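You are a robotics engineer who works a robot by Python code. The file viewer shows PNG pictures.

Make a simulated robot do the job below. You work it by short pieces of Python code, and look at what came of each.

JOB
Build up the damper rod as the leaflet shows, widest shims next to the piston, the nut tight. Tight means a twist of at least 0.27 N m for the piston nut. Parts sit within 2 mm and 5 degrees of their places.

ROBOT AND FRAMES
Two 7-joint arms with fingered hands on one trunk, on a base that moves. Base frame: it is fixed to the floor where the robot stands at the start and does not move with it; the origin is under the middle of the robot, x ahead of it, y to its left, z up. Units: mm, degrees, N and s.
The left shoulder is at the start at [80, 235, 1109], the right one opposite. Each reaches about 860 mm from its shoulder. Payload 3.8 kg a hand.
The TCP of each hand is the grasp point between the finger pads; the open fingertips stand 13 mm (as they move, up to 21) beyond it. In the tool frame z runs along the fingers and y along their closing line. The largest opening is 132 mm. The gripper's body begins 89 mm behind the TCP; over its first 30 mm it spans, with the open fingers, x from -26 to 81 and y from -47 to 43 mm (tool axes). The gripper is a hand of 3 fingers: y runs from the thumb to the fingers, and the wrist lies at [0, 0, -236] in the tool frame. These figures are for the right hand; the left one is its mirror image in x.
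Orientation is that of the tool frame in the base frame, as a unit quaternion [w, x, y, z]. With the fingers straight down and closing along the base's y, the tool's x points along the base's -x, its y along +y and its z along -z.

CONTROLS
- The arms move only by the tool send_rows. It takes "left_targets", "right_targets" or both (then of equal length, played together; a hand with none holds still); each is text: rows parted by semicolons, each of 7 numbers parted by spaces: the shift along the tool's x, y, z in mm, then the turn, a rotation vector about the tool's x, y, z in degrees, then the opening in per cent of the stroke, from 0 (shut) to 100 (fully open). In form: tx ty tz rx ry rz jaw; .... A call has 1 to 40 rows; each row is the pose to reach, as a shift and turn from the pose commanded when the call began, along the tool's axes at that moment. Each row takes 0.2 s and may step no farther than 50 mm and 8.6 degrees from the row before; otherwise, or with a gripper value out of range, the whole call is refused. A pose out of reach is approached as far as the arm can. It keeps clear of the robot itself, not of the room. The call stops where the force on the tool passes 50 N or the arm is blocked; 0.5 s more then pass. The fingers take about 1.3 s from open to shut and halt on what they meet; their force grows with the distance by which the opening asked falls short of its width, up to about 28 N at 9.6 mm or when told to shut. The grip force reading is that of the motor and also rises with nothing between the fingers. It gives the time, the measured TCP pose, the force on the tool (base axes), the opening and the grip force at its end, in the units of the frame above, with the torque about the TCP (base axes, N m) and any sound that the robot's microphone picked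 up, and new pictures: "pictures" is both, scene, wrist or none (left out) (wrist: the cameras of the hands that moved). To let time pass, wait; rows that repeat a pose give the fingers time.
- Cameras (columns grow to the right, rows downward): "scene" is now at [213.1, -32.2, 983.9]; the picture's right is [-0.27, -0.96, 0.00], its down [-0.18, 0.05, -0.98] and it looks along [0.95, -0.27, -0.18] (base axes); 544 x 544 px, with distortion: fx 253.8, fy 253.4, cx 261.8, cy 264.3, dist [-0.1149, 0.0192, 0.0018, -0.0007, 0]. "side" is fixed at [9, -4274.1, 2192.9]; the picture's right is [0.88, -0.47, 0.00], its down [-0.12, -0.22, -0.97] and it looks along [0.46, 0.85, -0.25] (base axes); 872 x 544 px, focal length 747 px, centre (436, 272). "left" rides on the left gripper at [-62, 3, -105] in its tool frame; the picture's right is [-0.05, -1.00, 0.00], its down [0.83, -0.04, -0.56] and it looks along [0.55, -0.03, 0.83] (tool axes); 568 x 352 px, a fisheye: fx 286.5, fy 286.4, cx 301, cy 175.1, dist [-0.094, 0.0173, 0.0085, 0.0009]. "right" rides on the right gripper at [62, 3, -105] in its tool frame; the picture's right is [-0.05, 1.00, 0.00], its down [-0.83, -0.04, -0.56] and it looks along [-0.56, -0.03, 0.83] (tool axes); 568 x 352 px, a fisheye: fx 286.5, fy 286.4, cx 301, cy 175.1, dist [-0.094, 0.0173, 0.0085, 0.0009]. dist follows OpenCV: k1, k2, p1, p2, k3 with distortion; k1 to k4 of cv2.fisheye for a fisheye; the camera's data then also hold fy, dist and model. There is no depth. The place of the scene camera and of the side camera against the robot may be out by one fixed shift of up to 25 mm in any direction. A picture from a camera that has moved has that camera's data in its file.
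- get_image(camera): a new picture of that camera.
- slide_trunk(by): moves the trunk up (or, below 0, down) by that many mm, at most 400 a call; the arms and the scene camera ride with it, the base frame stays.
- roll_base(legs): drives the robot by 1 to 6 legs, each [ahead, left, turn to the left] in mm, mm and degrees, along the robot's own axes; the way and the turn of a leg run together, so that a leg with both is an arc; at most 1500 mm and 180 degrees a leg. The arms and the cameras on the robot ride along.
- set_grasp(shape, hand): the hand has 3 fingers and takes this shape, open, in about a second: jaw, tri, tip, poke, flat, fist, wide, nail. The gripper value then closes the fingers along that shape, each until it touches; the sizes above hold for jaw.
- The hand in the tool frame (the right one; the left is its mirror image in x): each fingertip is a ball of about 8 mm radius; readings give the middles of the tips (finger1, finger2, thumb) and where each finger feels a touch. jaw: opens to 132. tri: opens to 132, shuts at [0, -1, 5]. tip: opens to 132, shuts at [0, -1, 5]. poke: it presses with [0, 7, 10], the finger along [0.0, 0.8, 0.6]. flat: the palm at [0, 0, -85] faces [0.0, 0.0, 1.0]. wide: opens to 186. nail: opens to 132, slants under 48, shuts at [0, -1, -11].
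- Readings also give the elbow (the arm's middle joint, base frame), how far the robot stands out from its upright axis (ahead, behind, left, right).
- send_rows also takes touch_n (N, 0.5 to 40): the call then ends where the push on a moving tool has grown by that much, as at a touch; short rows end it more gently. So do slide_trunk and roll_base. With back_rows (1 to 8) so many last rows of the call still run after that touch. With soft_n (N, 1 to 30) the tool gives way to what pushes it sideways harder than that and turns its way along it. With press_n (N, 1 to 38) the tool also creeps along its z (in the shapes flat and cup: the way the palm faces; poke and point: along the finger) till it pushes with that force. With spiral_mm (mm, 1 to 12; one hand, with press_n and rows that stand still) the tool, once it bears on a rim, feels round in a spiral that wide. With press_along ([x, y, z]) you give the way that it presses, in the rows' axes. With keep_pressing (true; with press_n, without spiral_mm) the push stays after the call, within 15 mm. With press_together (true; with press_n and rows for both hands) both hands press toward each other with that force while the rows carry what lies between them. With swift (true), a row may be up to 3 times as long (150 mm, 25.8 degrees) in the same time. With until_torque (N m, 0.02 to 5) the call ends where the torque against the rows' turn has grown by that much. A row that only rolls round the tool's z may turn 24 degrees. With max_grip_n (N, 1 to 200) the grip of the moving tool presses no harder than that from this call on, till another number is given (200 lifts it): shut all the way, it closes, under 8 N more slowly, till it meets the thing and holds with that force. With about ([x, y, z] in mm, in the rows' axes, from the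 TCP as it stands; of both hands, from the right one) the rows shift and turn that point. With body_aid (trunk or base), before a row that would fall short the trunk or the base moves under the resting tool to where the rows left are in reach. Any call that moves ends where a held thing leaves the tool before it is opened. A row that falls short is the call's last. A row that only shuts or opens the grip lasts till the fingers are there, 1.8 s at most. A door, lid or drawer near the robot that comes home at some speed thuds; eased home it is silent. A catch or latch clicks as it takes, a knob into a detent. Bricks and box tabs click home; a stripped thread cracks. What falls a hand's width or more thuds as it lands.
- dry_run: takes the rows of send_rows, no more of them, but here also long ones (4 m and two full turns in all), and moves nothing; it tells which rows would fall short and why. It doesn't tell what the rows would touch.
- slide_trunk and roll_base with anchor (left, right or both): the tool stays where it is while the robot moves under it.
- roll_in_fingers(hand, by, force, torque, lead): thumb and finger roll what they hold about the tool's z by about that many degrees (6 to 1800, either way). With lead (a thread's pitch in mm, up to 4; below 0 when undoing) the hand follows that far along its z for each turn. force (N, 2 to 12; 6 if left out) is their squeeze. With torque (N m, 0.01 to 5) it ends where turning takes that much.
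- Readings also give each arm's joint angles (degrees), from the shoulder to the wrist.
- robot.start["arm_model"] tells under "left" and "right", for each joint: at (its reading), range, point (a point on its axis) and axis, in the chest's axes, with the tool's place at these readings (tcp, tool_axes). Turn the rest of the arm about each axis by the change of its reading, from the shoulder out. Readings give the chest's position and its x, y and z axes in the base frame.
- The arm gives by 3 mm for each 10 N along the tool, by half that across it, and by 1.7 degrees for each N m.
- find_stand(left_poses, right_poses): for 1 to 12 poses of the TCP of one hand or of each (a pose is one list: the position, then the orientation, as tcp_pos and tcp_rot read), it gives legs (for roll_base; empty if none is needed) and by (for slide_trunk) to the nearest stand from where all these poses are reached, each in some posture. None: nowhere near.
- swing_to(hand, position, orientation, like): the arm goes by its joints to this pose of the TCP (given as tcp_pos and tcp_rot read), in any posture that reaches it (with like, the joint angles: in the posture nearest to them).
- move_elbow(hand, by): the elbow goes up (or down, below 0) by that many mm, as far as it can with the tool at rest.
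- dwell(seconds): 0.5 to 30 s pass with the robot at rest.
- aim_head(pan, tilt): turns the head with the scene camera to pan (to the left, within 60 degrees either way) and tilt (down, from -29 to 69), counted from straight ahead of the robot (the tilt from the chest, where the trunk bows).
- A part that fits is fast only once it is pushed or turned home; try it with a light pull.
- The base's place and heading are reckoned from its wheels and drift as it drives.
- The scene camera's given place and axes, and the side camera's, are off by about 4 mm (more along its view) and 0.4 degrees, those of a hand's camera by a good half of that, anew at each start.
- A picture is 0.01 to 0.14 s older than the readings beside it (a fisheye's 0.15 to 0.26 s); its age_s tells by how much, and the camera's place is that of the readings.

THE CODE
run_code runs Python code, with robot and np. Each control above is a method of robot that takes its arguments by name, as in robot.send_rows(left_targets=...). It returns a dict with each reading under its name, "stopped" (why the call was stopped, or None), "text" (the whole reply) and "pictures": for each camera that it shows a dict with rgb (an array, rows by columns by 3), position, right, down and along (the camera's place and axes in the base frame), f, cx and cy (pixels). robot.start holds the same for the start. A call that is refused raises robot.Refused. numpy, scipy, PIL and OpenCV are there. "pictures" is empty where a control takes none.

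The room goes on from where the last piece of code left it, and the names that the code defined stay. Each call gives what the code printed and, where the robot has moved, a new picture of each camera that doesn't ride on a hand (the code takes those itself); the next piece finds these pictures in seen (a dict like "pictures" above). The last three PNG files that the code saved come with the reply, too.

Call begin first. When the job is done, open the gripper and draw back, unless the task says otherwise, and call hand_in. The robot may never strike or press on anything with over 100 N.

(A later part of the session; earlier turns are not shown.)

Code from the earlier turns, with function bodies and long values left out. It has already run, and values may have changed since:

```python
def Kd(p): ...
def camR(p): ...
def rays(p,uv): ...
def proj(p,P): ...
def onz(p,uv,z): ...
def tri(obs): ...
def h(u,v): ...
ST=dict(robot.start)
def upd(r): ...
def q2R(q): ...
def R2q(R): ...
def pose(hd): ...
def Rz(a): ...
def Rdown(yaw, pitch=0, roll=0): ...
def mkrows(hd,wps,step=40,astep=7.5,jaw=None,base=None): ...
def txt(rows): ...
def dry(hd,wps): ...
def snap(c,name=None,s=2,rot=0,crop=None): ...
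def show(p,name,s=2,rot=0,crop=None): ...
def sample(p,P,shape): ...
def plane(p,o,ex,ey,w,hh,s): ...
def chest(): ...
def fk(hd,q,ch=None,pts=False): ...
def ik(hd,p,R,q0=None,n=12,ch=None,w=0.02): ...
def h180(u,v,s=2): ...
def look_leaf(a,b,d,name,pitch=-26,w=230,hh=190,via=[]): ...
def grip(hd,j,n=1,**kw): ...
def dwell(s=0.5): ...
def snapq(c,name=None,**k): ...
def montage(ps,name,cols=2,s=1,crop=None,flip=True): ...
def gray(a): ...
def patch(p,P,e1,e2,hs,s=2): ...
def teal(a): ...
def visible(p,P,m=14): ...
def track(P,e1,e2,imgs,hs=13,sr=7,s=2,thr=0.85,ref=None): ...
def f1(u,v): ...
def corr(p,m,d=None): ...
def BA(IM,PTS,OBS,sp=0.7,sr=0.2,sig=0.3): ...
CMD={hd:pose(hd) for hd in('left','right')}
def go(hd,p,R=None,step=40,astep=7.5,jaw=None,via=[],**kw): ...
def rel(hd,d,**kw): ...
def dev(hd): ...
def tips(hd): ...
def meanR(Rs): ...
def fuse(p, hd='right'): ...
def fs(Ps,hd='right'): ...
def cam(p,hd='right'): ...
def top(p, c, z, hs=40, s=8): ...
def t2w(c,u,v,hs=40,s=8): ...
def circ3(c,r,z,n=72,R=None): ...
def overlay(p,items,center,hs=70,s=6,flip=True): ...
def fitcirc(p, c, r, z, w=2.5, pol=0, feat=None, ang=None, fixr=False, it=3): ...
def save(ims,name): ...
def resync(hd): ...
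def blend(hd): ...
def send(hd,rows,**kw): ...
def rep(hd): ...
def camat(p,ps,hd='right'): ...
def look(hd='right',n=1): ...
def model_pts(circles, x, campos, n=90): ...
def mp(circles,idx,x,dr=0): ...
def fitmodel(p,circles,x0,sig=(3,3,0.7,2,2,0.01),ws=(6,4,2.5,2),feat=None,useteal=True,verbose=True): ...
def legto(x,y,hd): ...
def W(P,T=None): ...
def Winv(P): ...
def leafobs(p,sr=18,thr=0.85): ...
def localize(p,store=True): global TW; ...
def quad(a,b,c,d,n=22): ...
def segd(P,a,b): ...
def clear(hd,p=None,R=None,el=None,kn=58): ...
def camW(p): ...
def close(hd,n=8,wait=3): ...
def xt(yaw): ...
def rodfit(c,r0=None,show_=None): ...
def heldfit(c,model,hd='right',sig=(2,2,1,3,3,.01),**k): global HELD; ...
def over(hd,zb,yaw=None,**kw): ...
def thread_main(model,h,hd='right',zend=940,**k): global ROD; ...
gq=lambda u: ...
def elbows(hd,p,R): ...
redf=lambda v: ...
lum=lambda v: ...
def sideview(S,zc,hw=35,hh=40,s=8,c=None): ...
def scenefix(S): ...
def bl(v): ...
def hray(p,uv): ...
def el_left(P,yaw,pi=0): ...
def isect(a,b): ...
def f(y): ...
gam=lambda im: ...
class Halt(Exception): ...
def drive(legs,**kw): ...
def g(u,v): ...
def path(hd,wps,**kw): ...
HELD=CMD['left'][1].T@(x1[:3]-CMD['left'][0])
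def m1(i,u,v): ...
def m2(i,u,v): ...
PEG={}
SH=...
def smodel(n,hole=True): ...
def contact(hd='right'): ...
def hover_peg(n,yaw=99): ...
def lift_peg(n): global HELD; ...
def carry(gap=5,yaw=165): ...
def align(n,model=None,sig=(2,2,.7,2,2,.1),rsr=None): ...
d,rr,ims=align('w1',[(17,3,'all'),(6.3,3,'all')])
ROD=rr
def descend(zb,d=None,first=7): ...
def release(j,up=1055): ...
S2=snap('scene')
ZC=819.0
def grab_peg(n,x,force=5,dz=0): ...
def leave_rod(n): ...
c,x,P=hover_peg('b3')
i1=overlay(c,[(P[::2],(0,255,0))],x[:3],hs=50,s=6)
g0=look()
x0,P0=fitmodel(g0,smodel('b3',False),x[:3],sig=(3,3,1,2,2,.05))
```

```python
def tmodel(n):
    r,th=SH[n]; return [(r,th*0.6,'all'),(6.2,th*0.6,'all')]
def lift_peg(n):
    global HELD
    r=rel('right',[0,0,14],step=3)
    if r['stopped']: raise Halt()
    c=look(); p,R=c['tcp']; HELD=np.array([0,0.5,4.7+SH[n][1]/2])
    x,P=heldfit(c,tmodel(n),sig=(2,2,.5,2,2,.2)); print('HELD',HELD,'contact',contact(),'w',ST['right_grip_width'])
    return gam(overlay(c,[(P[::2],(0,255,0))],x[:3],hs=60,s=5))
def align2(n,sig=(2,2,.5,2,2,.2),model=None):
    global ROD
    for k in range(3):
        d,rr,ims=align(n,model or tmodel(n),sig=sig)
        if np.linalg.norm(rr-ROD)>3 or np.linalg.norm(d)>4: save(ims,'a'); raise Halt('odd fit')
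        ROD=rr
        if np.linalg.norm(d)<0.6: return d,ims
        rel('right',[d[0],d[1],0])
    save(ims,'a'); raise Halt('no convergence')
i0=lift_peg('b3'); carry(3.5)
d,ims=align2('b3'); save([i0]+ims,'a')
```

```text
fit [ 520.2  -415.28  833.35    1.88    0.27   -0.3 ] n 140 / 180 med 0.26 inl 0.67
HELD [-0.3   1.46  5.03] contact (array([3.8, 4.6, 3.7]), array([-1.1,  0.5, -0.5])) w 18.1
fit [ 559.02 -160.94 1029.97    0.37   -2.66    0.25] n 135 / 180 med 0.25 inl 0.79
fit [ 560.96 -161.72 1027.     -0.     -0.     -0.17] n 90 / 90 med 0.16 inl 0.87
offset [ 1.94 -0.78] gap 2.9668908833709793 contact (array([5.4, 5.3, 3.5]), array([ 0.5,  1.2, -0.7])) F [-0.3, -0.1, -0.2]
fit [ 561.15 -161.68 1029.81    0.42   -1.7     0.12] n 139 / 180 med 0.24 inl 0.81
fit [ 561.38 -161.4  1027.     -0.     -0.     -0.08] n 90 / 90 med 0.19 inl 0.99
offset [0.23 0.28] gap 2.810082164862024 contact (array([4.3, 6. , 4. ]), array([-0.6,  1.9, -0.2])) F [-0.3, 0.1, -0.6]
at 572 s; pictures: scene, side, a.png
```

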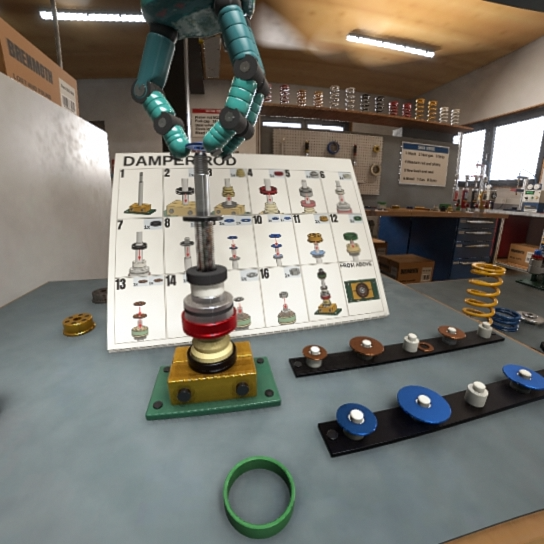

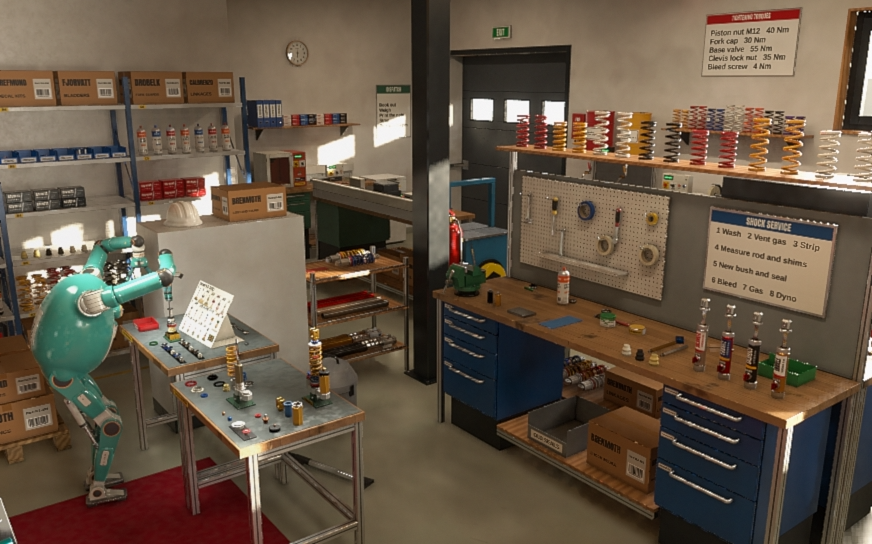

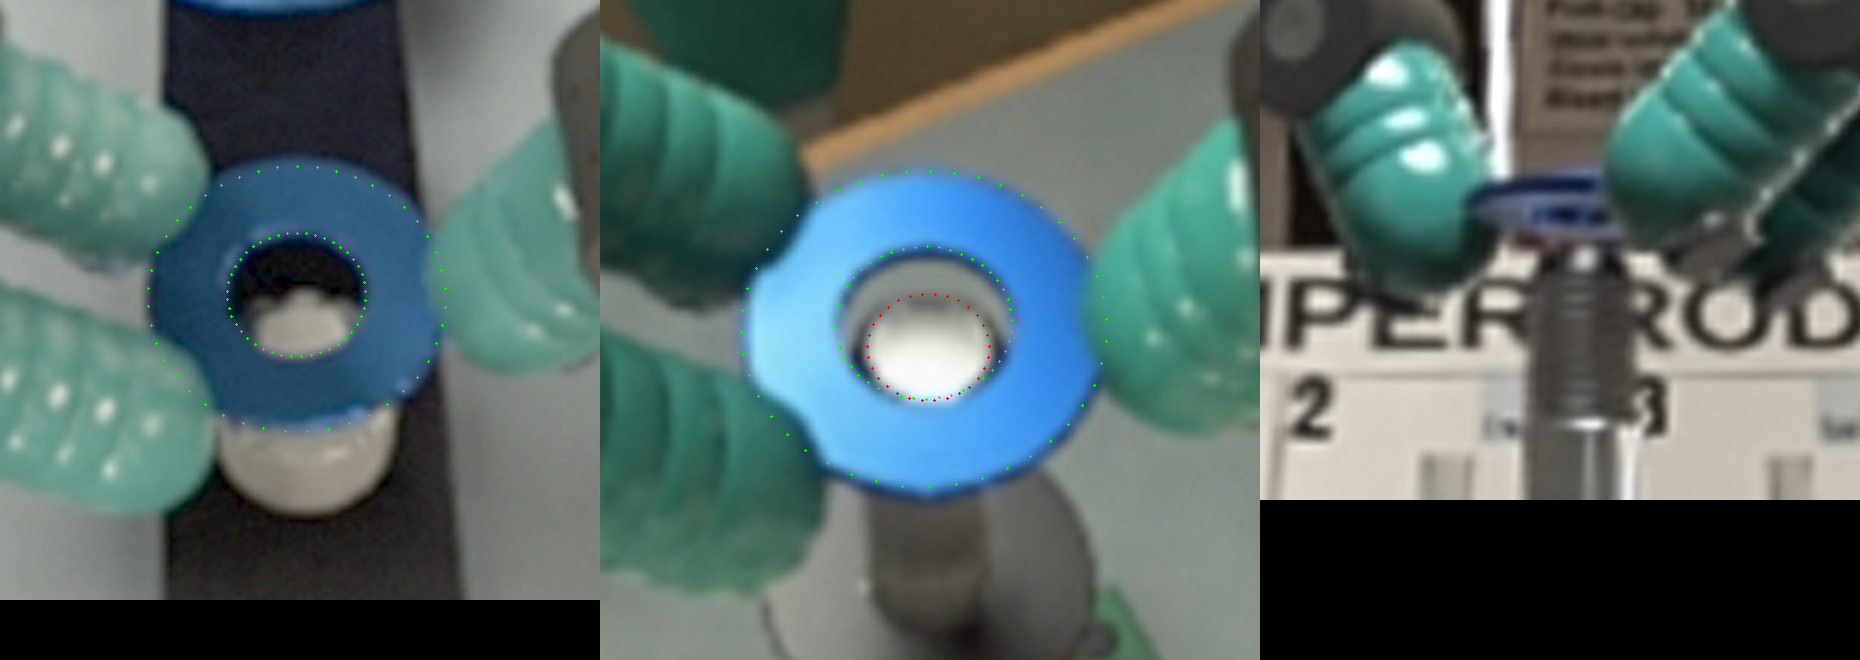

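```python
def seat(ztop,j,first=7):
    ok=descend(ztop+12,None,first)
    if not ok: raise Halt('touch on the way')
    r=rel('right',[0,0,-12.3],step=0.7,touch_n=1.5); rep('right'); zb=(CMD['right'][0]+CMD['right'][1]@HELD)[2]; print('released',zb-ztop,'above the stack')
    c,S=release(j); S2=snap('scene')
    return [overlay(c,[],[*ROD,ztop],hs=70,s=4),sideview(S2,ztop+5,30,28,10)[0]]
rel('right',[d[0],d[1],0])
save(seat(975,(26+11)/1.32),'a')
```

```text
right t 574.5 pos [ 564.  -159.9 1029.9] cmd [ 563.6  -160.3  1028.65] z [ 0.01  0.01 -1.  ] yaw 165.1 F [-0.1, 0.5, 0.1] T [-0.02, 0.04, 0.0] w 18.9 gf 5.4 touch [[8.2, 12.0, 5.2], [-7.9, 12.9, 4.6], [-1.8, -9.2, 2.5]] tips [[11.8, 16.9, 6.3], [-11.5, 18.1, 4.9], [0.2, -17.2, 4.0]] q [122.  34. -69.  91. -76.  97.  10.]
right t 578.7 pos [ 565.2 -160.5  993. ] cmd [ 563.87 -160.34  992.61] z [ 0.01  0.01 -1.  ] yaw 165.1 F [0.3, 0.2, 0.0] T [0.01, 0.01, -0.04] w 17.3 gf 3.2 touch [[7.2, 10.7, 4.8], [-8.9, 12.3, 4.8], [-1.2, -11.0, 4.5]] tips [[11.1, 15.9, 6.0], [-11.5, 18.1, 4.9], [0.7, -17.7, 4.6]] q [118.  34. -71.  93. -79.  94.  11.]
part bottom 987.0765582249828
STOPPED: stopped in row 9 (right hand): the force on the tool changed by as much as was asked; the commanded pose now lies on the row's line, as far along as t
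right t 580.9 pos [ 563.7 -160.7  989.7] cmd [ 563.7 -160.7  989.7] z [ 0.01  0.01 -1.  ] yaw 165.1 F [-0.8, 0.6, 0.3] T [-0.02, 0.04, -0.01] w 17.3 gf 3.9 touch [[7.5, 11.9, 7.3], [-8.2, 13.0, 5.9], [-0.3, -11.1, 4.5]] tips [[11.1, 15.9, 6.0], [-11.5, 18.1, 4.9], [0.7, -17.7, 4.6]] q [118.  34. -71.  93. -80.  94.  11.]
released 9.159361826927238 above the stack
at 585 s; pictures: scene, side, a.png
```

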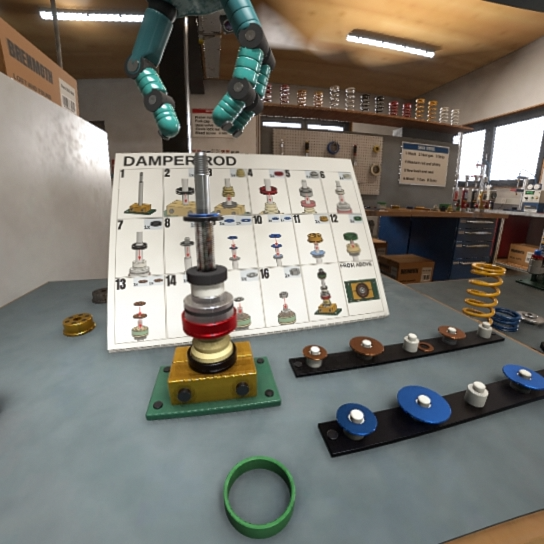

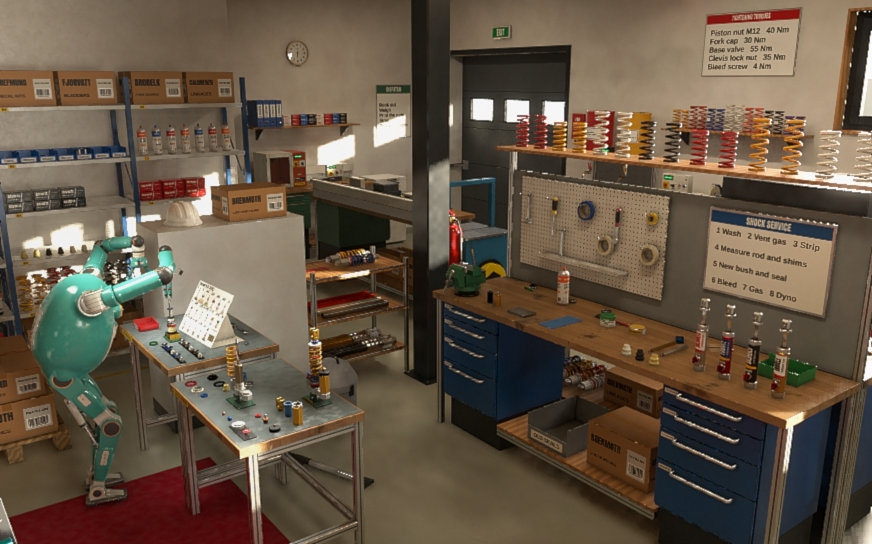

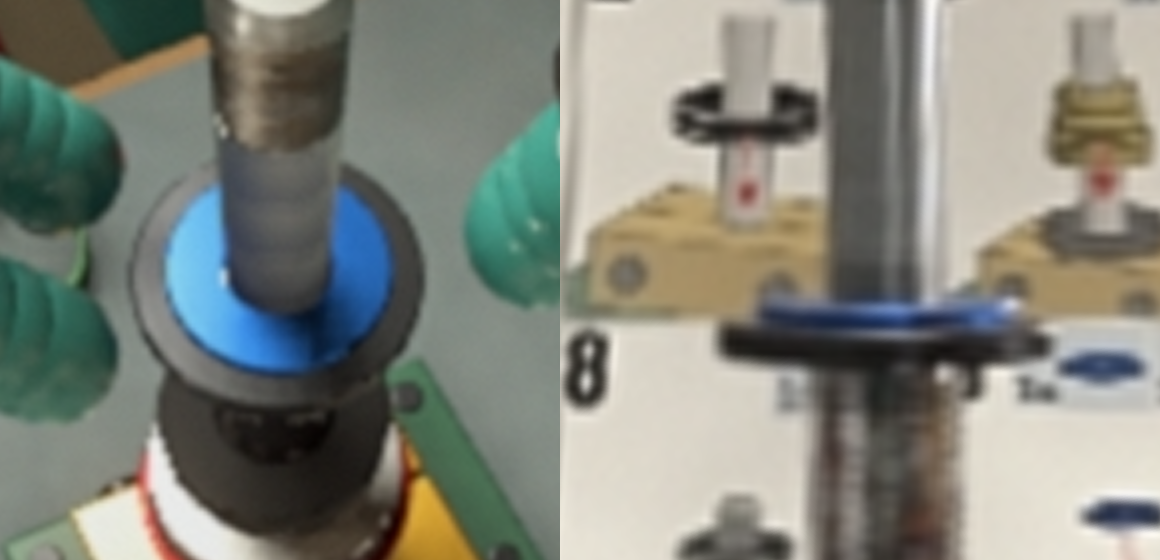

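```python
for k in SH:
    if k[0]!='w': SH[k]=(SH[k][0],1.5)
def do_shim(n,ztop,yaw=99):
    leave_rod(n)
    c,x,P=hover_peg(n,yaw)
    if np.linalg.norm(x[:2]-PEG[n])>5: raise Halt('peg fit')
    grab_peg(n,x); ct=contact()
    if ct is None or abs(ct[0].mean()-4.7)>1.1 or abs(ct[0]-[5,5,4]).max()>2.2:
        save([overlay(look(),[],x[:3],hs=60,s=6)],'a'); raise Halt('grip')
    i0=lift_peg(n)
    if contact() is None: save([i0],'a'); raise Halt('lift')
    carry(3.5); d,ims=align2(n); save([i0]+ims,'a')
    rel('right',[d[0],d[1],0])
    save(seat(ztop,(2*SH[n][0]+11)/1.32),'b')
do_shim('b1',976.5)
```

```text
fit [ 501.45 -285.5   819.03    0.13    0.05    0.19] n 86 / 86 med 0.31 inl 0.76
peg (array([ 501.46, -285.23]), np.float64(5.267104689341706))
right t 594.1 pos [ 502.2 -285.7  823.4] cmd [ 501.69 -285.56  824.18] z [-0. -0. -1.] yaw 99.1 F [0.4, 0.3, -0.3] T [0.02, 0.0, -0.01] w 22.5 gf 3.8 touch [[8.4, 15.9, 4.6], [-8.2, 15.7, 5.5], [1.1, -15.1, 4.2]] tips [[12.9, 20.9, 6.3], [-11.9, 21.2, 5.5], [-0.2, -21.2, 5.1]] q [101.  52. -85. 122. -97.  77.  84.]
contact (array([4.6, 5.5, 4.2]), array([-1.7,  0. , -0.9]))
fit [ 499.83 -285.7   833.34    2.1     0.43   -0.36] n 147 / 180 med 0.32 inl 0.74
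HELD [0.01 1.94 4.78] contact (array([5.6, 4.4, 4.8]), array([-0.7, -1.1, -0.3])) w 22.5
fit [ 561.47 -161.45 1030.99   -1.01    0.44   -0.36] n 150 / 180 med 0.31 inl 0.63
fit [ 562.   -161.12 1027.     -0.     -0.     -0.19] n 90 / 90 med 0.25 inl 0.73
offset [0.52 0.33] gap 3.9867507310757446 contact (array([3.5, 5.3, 3.9]), array([-2.8, -0.2, -1.2])) F [-0.4, 0.4, 0.3]
fit [ 561.83 -161.29 1031.52   -1.11    0.19   -0.36] n 150 / 180 med 0.31 inl 0.69
fit [ 562.31 -161.85 1027.      0.     -0.     -0.1 ] n 84 / 90 med 0.10 inl 0.89
offset [ 0.48 -0.56] gap 4.516049260227646 contact (array([3.8, 5.3, 4.5]), array([-2.5, -0.2, -0.6])) F [-0.5, 0.4, -0.7]
fit [ 562.31 -161.5  1031.75   -1.11    0.14   -0.39] n 150 / 180 med 0.31 inl 0.69
fit [ 561.96 -161.85 1027.     -0.     -0.     -0.11] n 90 / 90 med 0.27 inl 0.80
offset [-0.35 -0.34] gap 4.747639082995875 contact (array([3.4, 5.4, 3.8]), array([-2.9, -0.1, -1.3])) F [0.1, -0.9, -0.2]
right t 606.5 pos [ 561.8 -158.4 1026.8] cmd [ 561.64 -159.44 1028.  ] z [ 0. -0. -1.] yaw 164.8 F [0.0, -0.4, -0.3] T [0.0, 0.01, 0.03] w 22.4 gf 3.1 touch [[7.9, 16.0, 3.5], [-8.1, 15.7, 4.8], [0.4, -14.2, 3.1]] tips [[12.9, 20.9, 6.3], [-11.9, 21.2, 5.5], [-0.2, -21.2, 5.1]] q [122.  34. -71.  91. -75.  96.  10.]
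STOPPED: stopped in row 7 (right hand): the force on the tool changed by as much as was asked; the commanded pose now lies on the row's line, as far along as t
right t 608.4 pos [ 562.  -158.5 1017.1] cmd [ 562.  -158.5 1017.1] z [ 0. -0. -1.] yaw 164.9 F [1.3, 3.4, -2.1] T [0.04, -0.01, 0.01] w 21.7 gf 4.8 touch [[9.3, 15.9, -4.3], [-10.1, 14.8, -3.2], [0.9, -12.2, 1.8]] tips [[11.6, 17.5, 4.0], [-12.1, 18.8, 4.4], [0.3, -18.8, 3.7]] q [121.  33. -71.  91. -76.  95.  10.]
part bottom 1013.638467506497
Traceback (most recent call last):
  File "code88", line 16, in <module>
    do_shim('b1',976.5)
    ~~~~~~~^^^^^^^^^^^^
  File "code88", line 15, in do_shim
    save(seat(ztop,(2*SH[n][0]+11)/1.32),'b')
         ~~~~^^^^^^^^^^^^^^^^^^^^^^^^^^^
  File "code87", line 4, in seat
    if not ok: raise Halt('touch on the way')
               ^^^^^^^^^^^^^^^^^^^^^^^^^^^^^^
Halt: touch on the way
at 608 s; pictures: scene, side, a.png
```

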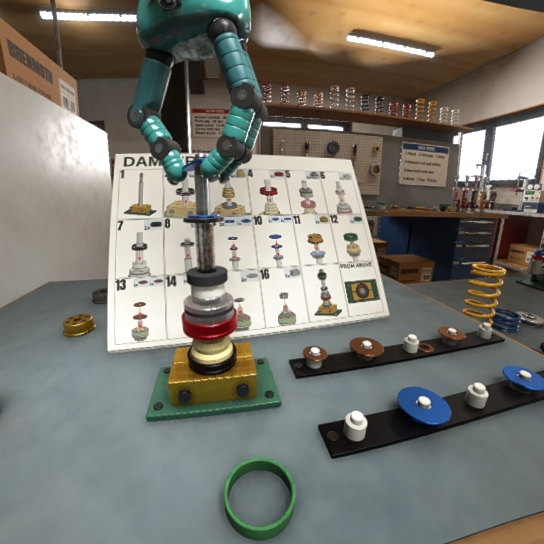

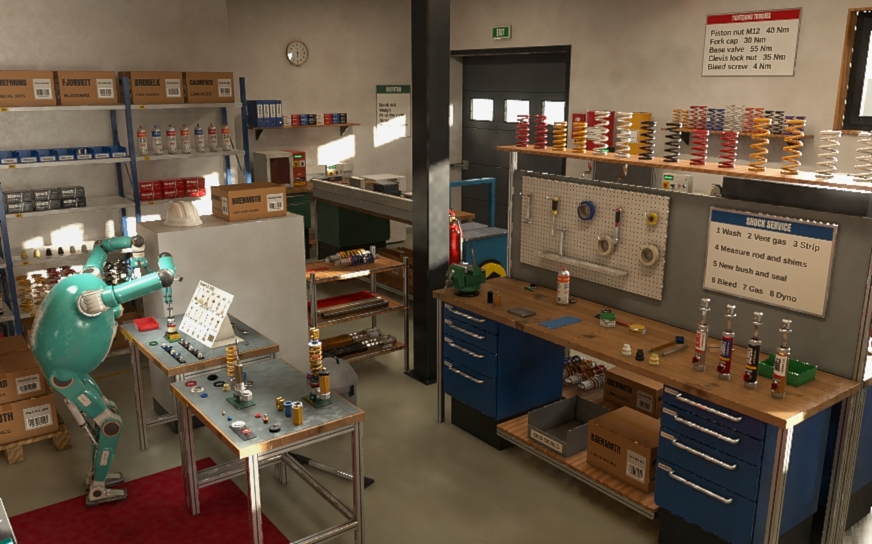

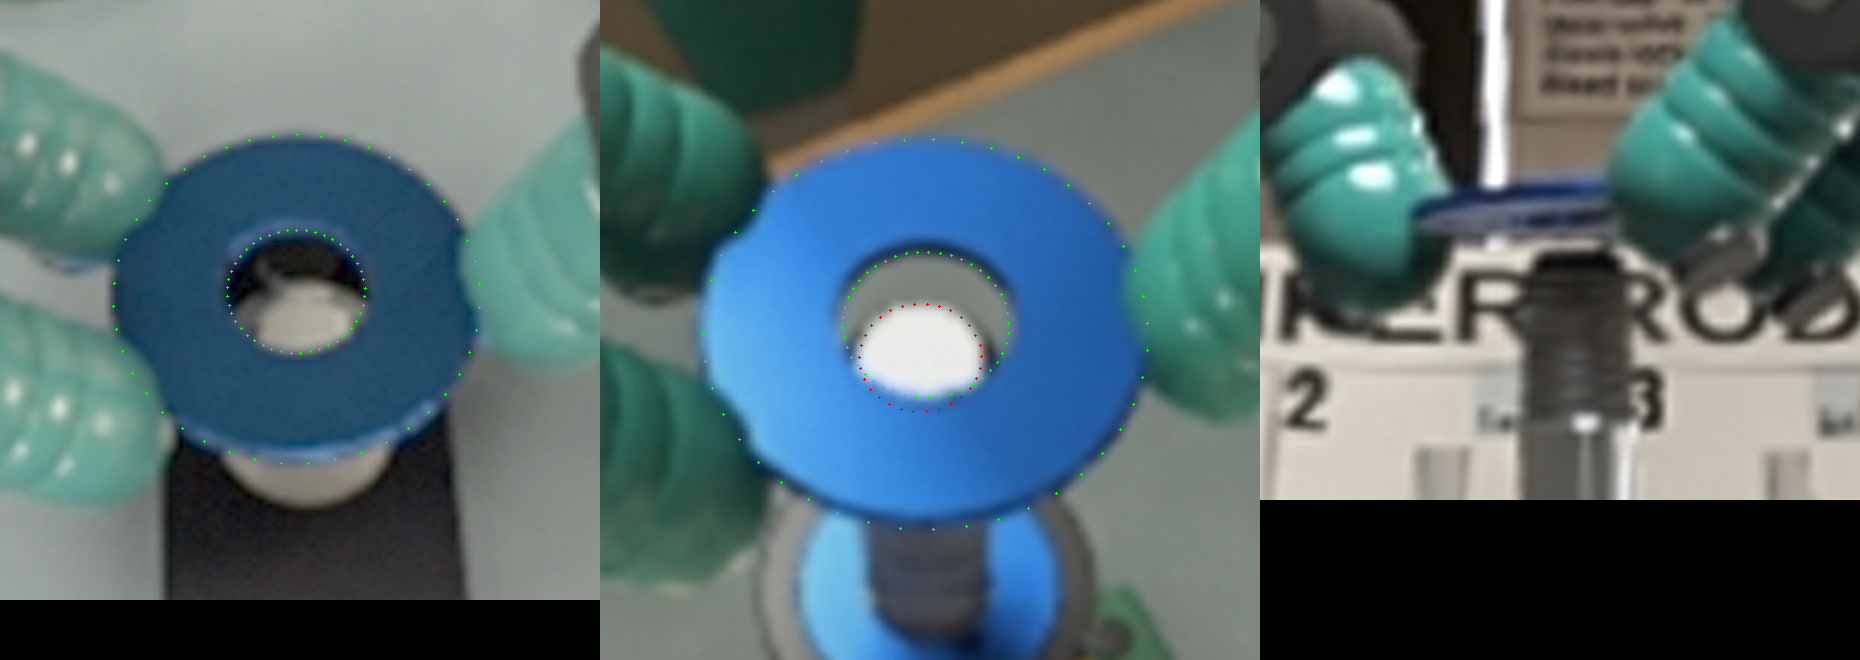

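```python
c=look(); S=snap('scene'); print(ST['right_force'])
save([overlay(c,[],[*ROD,1018],hs=70,s=5),sideview(S,1018,35,30,12)[0]],'a')
```

```text
[0.9, 3.2, -1.5]
at 609 s; pictures: scene, side, a.png
```

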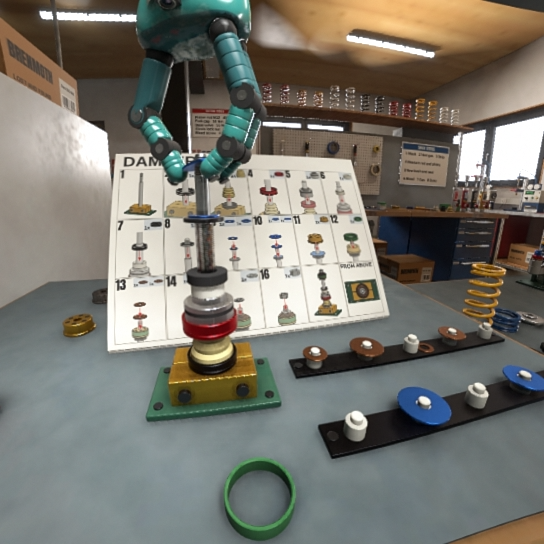

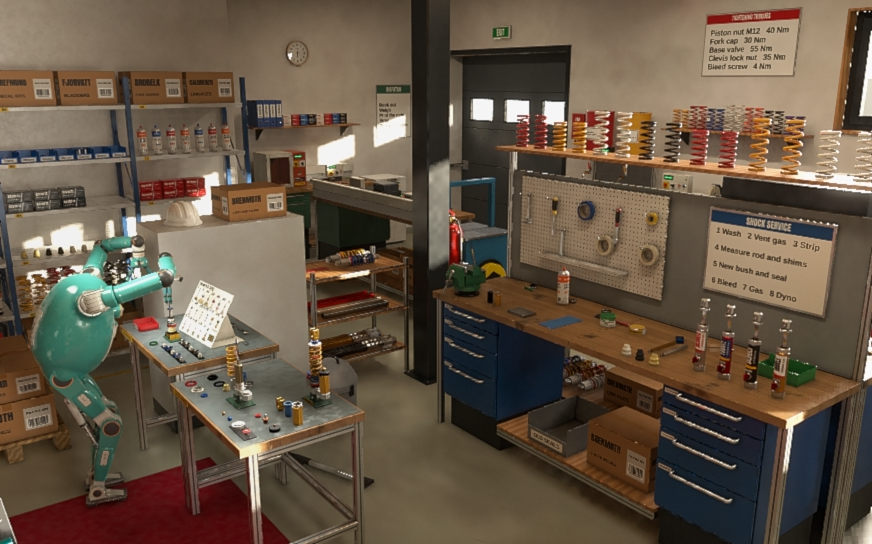

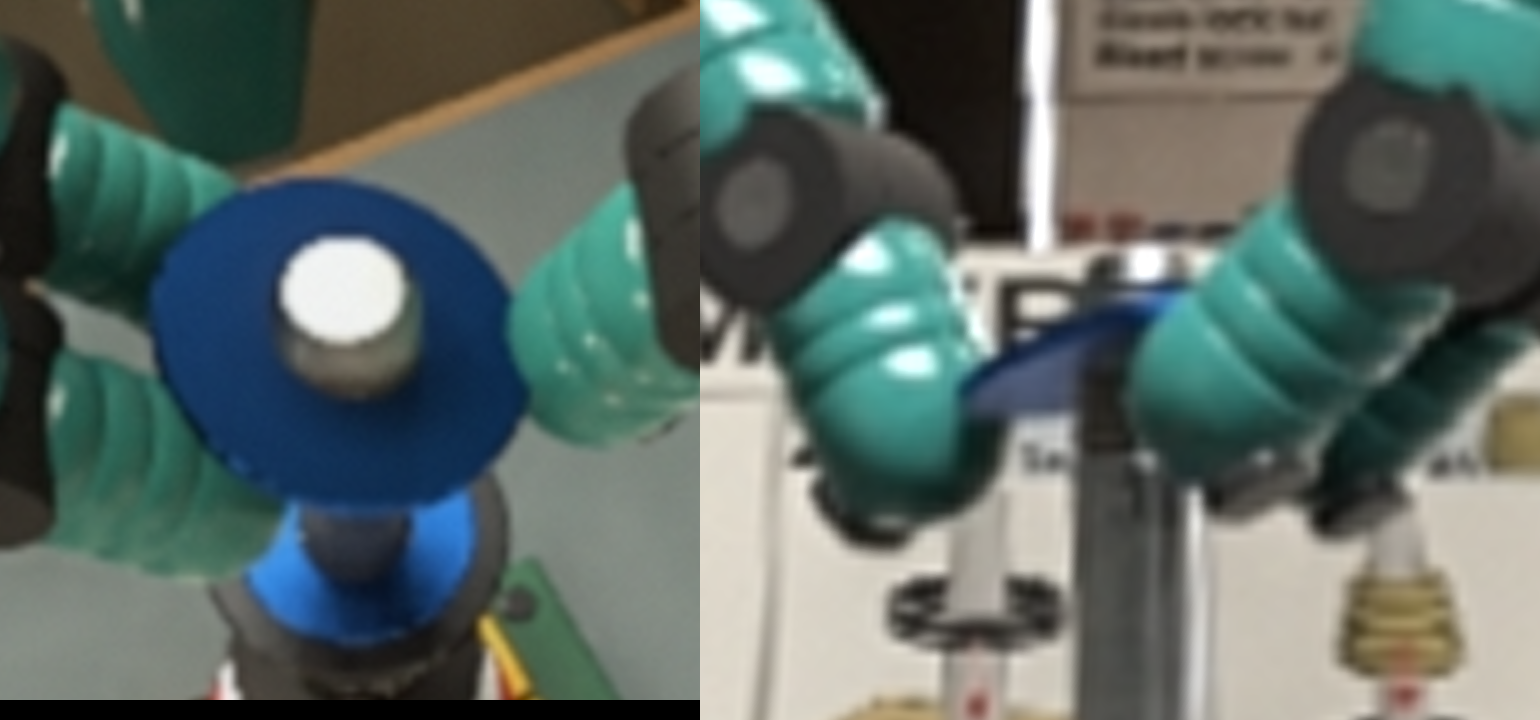

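```python
grip('right',19.6,n=3); rep('right')
c=look(); S=snap('scene'); print(ST['right_force'])
save([overlay(c,[],[*ROD,1010],hs=70,s=5),sideview(S,1000,35,35,10)[0]],'a')
```

```text
right t 610.1 pos [ 561.7 -159.6 1017.8] cmd [ 562.  -158.5 1017.1] z [ 0. -0. -1.] yaw 164.8 F [0.1, 0.1, -0.1] T [-0.03, 0.0, 0.01] w 23.3 gf 0.0 touch None tips [[12.4, 19.9, 4.6], [-12.5, 18.9, 4.5], [-0.5, -22.5, 5.2]] q [121.  34. -71.  91. -76.  96.  10.]
[0.3, 0.5, 0.1]
at 611 s; pictures: scene, side, a.png
```

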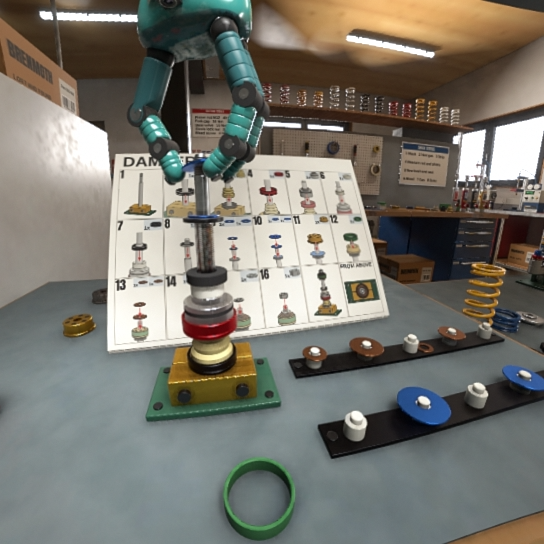

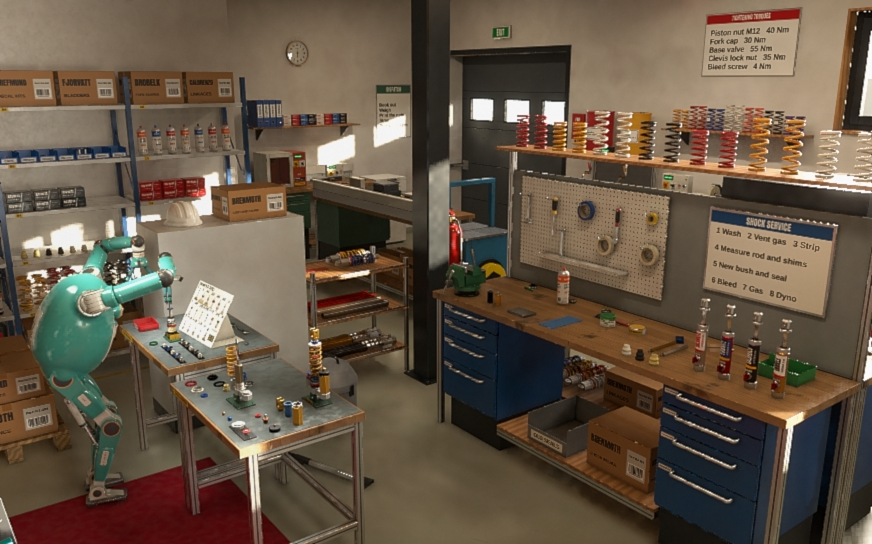

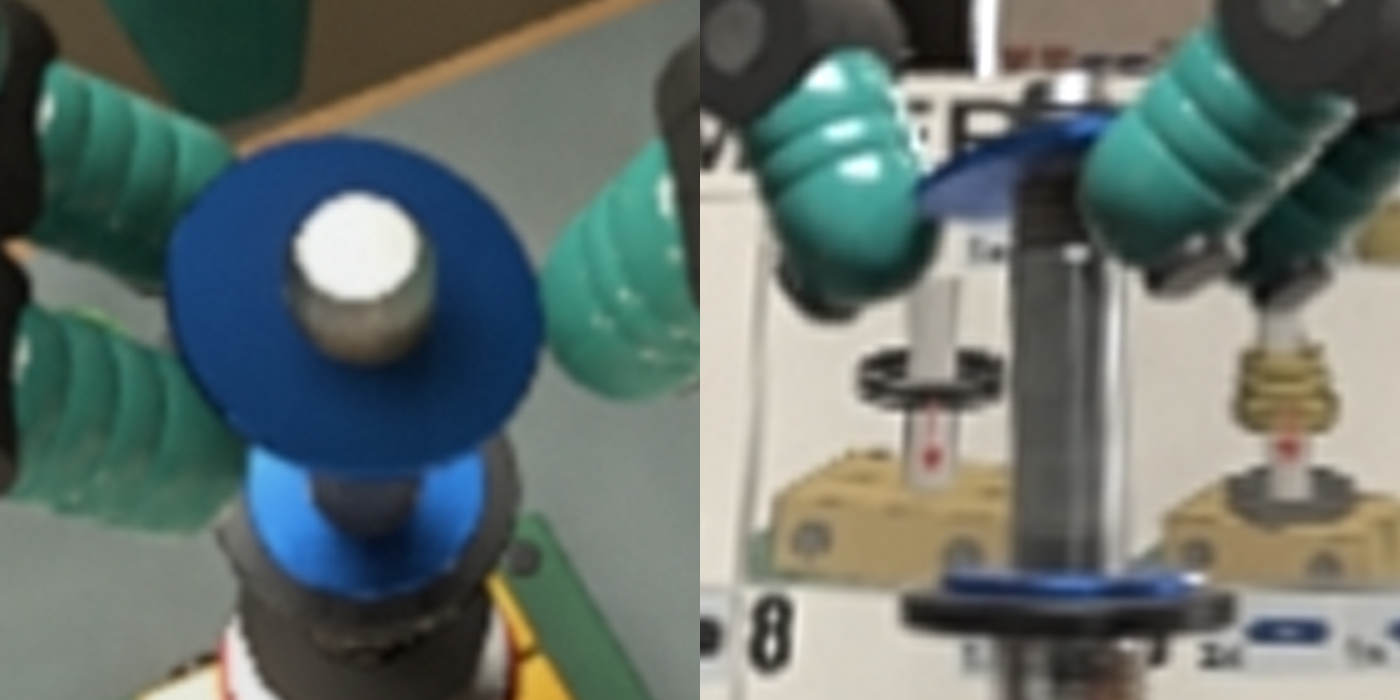

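```python
ims=[]
for i in range(2):
    r=rel('right',[0,0,-10],step=1,touch_n=2); rep('right')
    S=snap('scene'); ims.append(sideview(S,1000,35,35,10)[0])
    if r['stopped']: break
save(ims,'a')
```

```text
right t 612.9 pos [ 562.3 -160.3 1007.8] cmd [ 562.15 -159.4  1007.45] z [ 0. -0. -1.] yaw 164.8 F [-0.6, 0.0, 0.8] T [0.01, -0.03, -0.01] w 24.9 gf 0.0 touch None tips [[12.1, 20.0, 5.8], [-12.2, 20.1, 4.8], [-0.5, -22.5, 5.2]] q [120.  33. -72.  92. -77.  95.  10.]
right t 615.5 pos [ 563.  -158.7  999.4] cmd [ 562.43 -159.17  998.1 ] z [ 0. -0. -1.] yaw 164.8 F [0.3, -0.5, 0.3] T [0.0, 0.01, 0.04] w 24.9 gf 0.1 touch None tips [[11.6, 21.0, 5.2], [-12.2, 20.1, 4.8], [-0.5, -22.5, 5.2]] q [120.  33. -72.  92. -78.  94.  10.]
at 616 s; pictures: scene, side, a.png
```

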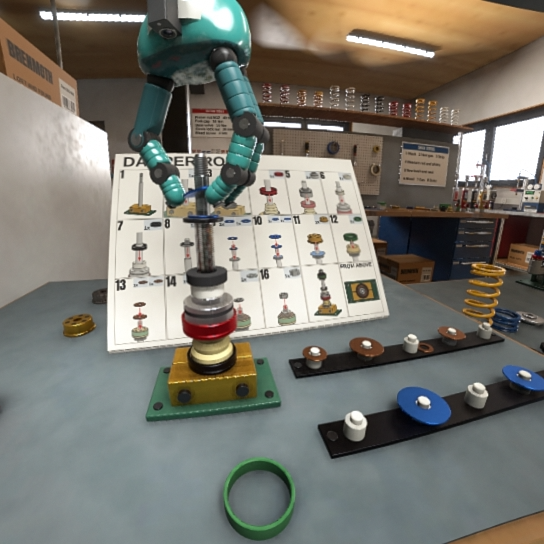

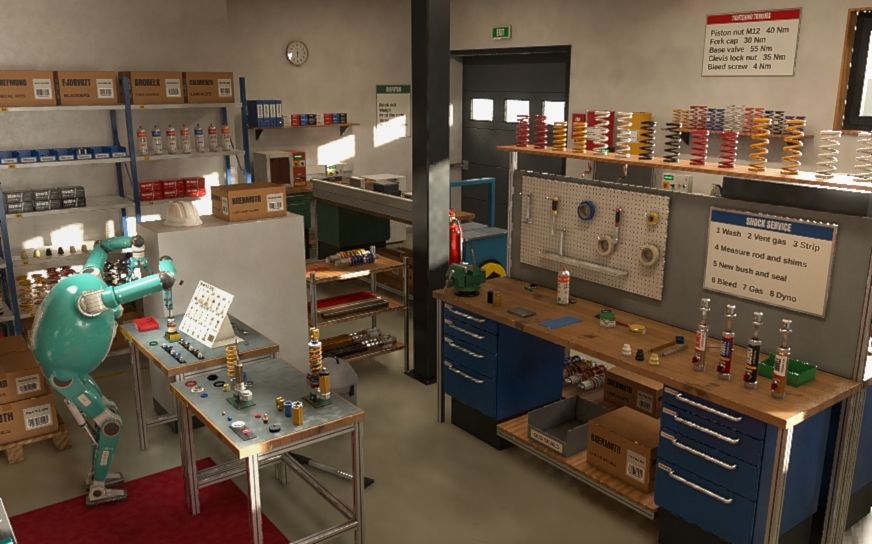

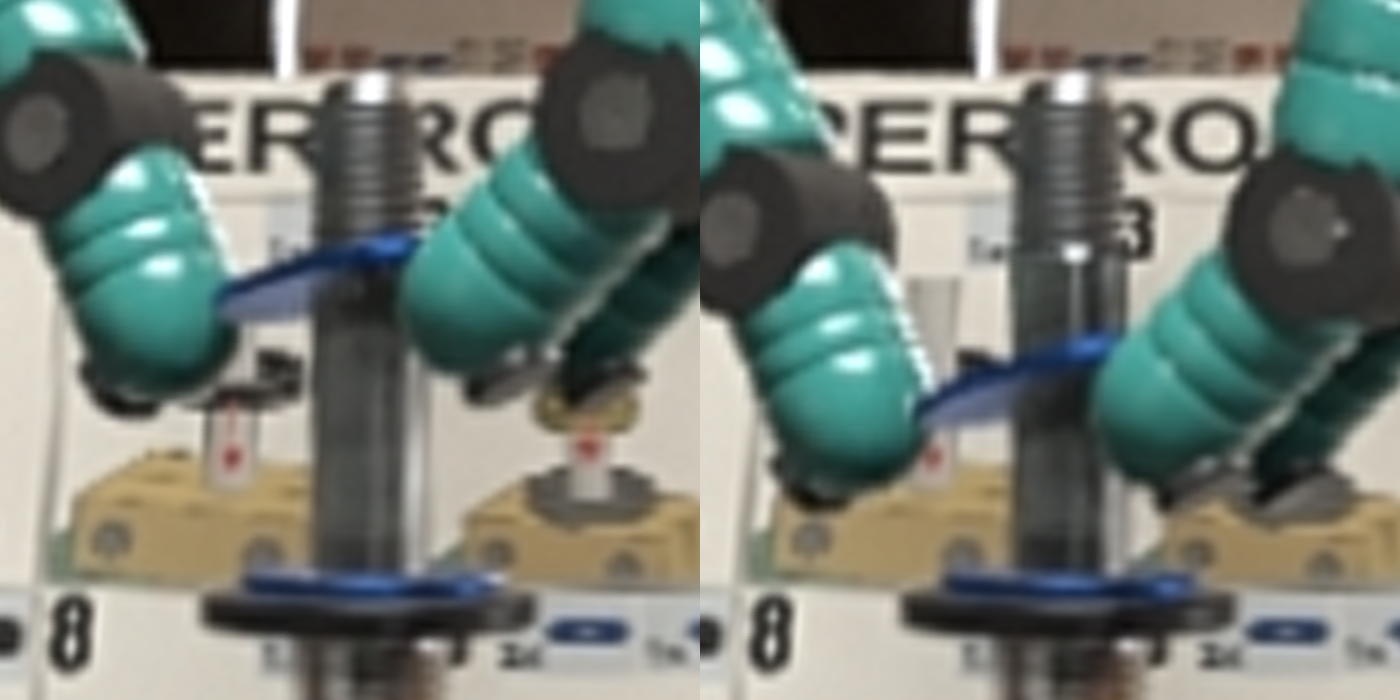

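```python
import inspect
c=look(); S=snap('scene')
save([overlay(c,[],[*ROD,995],hs=80,s=4),sideview(S,995,35,40,8)[0]],'a')
contact()
```

```text
at 616 s; pictures: scene, side, a.png
```

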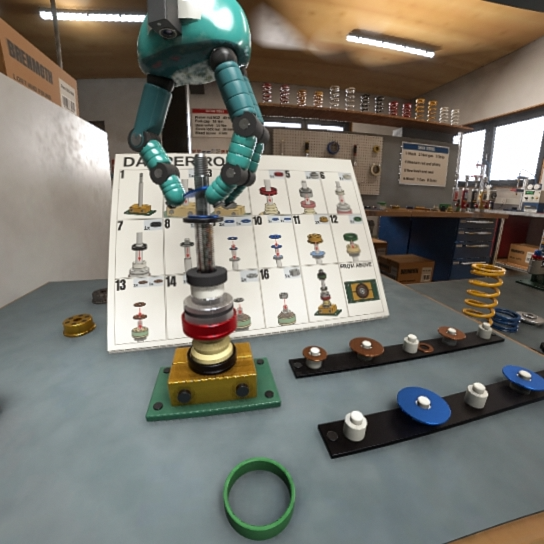

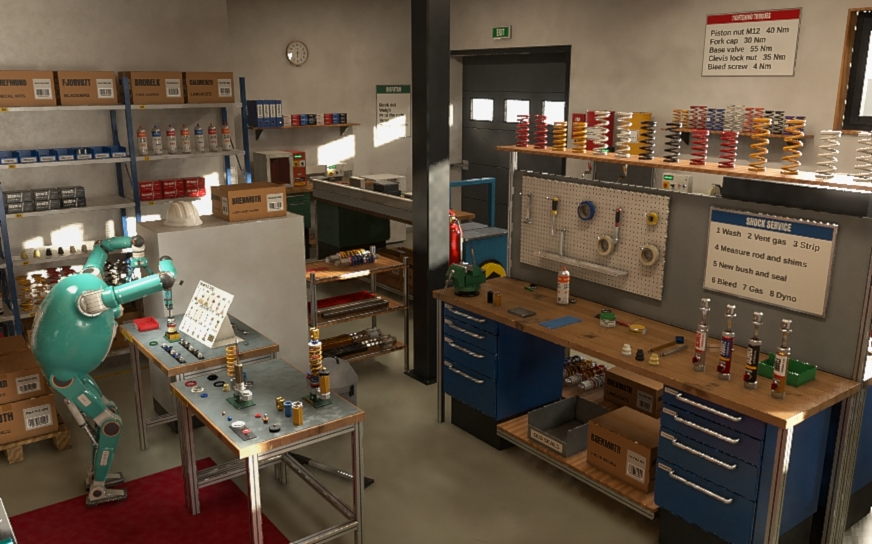

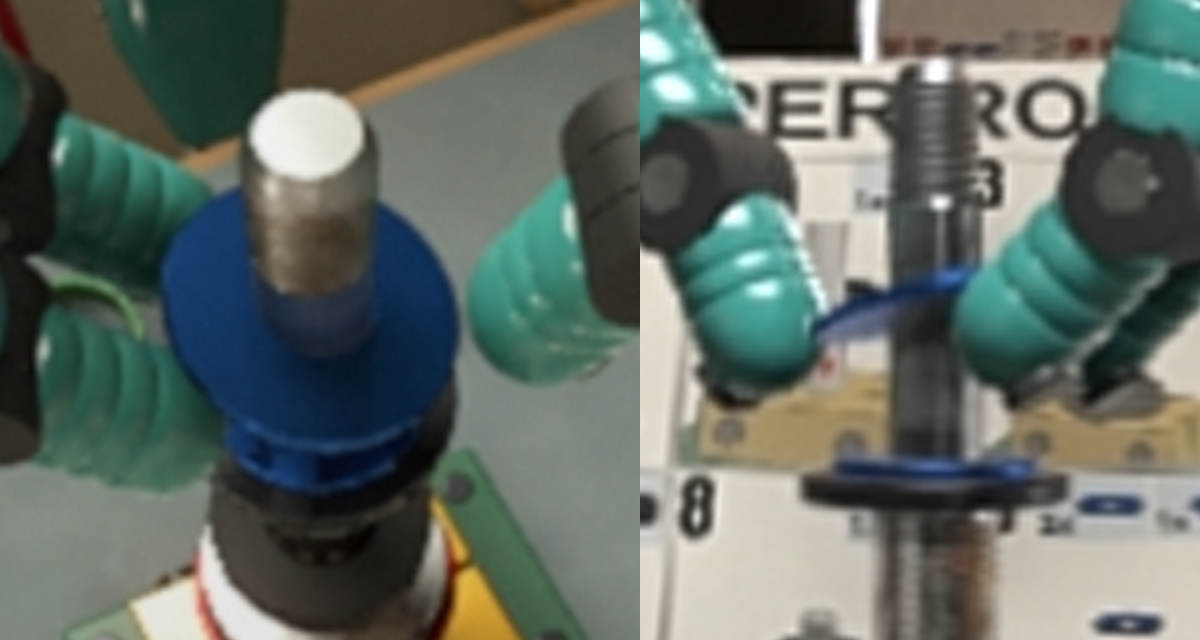

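```python
r=rel('right',[0,0,-7],step=1,touch_n=1.5); rep('right')
S1=snap('scene')
grip('right',(32+13)/1.32,n=4); dwell(0.6)
c=look(); S=snap('scene')
save([sideview(S1,990,30,30,8)[0],overlay(c,[],[*ROD,980],hs=60,s=4),sideview(S,990,30,30,8)[0]],'a')
```

```text
right t 617.8 pos [ 561.7 -159.8  991.9] cmd [ 562.25 -159.32  991.3 ] z [ 0. -0. -1.] yaw 164.8 F [-0.4, 0.2, -0.4] T [0.01, -0.04, -0.02] w 24.2 gf 0.0 touch None tips [[11.6, 21.0, 5.2], [-12.1, 22.2, 5.5], [-0.5, -22.5, 5.2]] q [119.  33. -73.  93. -78.  93.  11.]
at 621 s; pictures: scene, side, a.png
```

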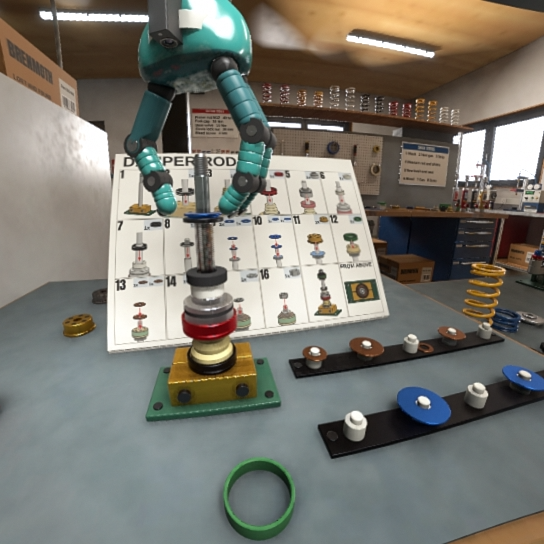

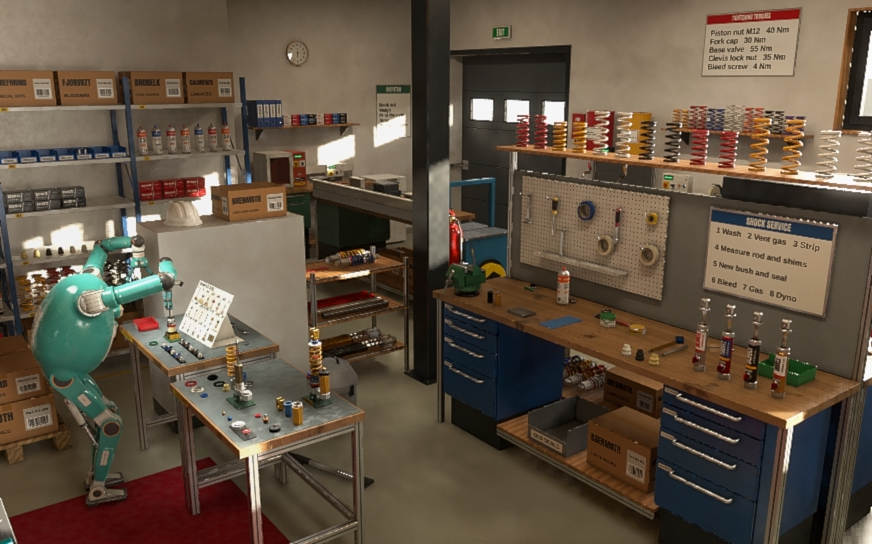

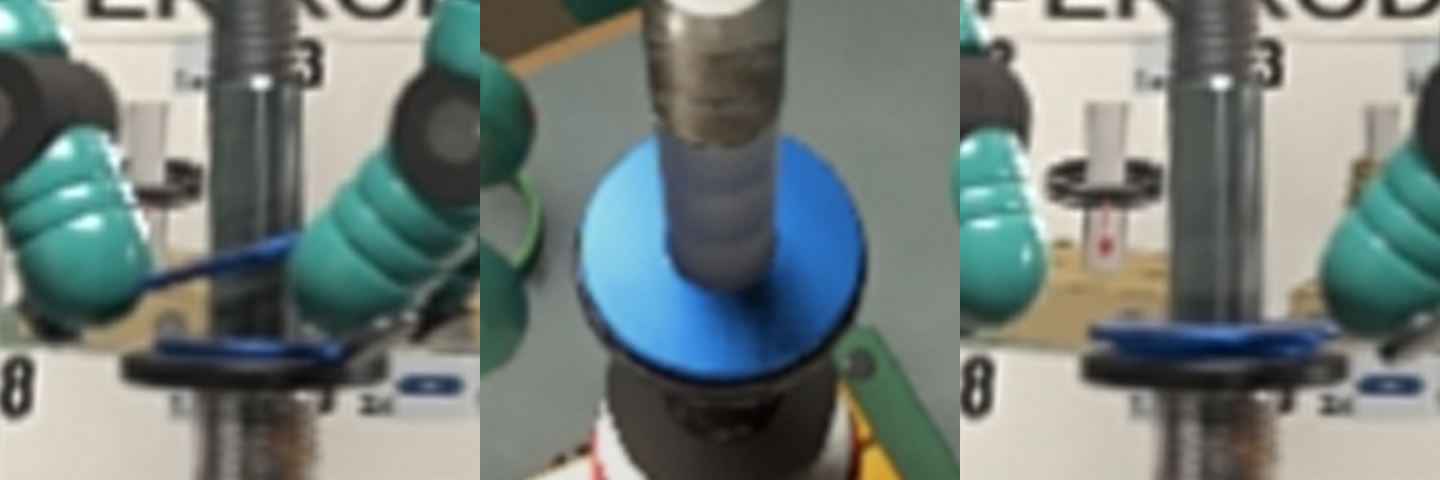

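```python
p=CMD['right'][0]; r=go('right',[p[0],p[1],1055],step=15)
n='b4'
leave_rod(n)
c,x,P=hover_peg(n,99)
save([gam(overlay(c,[(P[::2],(0,255,0))],x[:3],hs=70,s=6))],'a'); rep('right')
```

```text
fit [ 533.01 -481.06  819.02    0.2     0.04    0.08] n 87 / 87 med 0.24 inl 0.86
peg (array([ 532.93, -480.77]), np.float64(5.204434433836456))
right t 628.1 pos [ 531.7 -481.6  841.9] cmd [ 532.69 -481.55  841.95] z [-0. -0. -1.] yaw 98.9 F [-0.2, -0.4, -0.4] T [0.02, -0.02, -0.05] w 49.6 gf 0.0 touch None tips [[12.3, 33.1, 4.8], [-11.9, 32.2, 6.8], [-0.7, -34.7, 5.3]] q [ 94.  85. -83. 124. -92.  73.  51.]
at 628 s; pictures: scene, side, a.png
```

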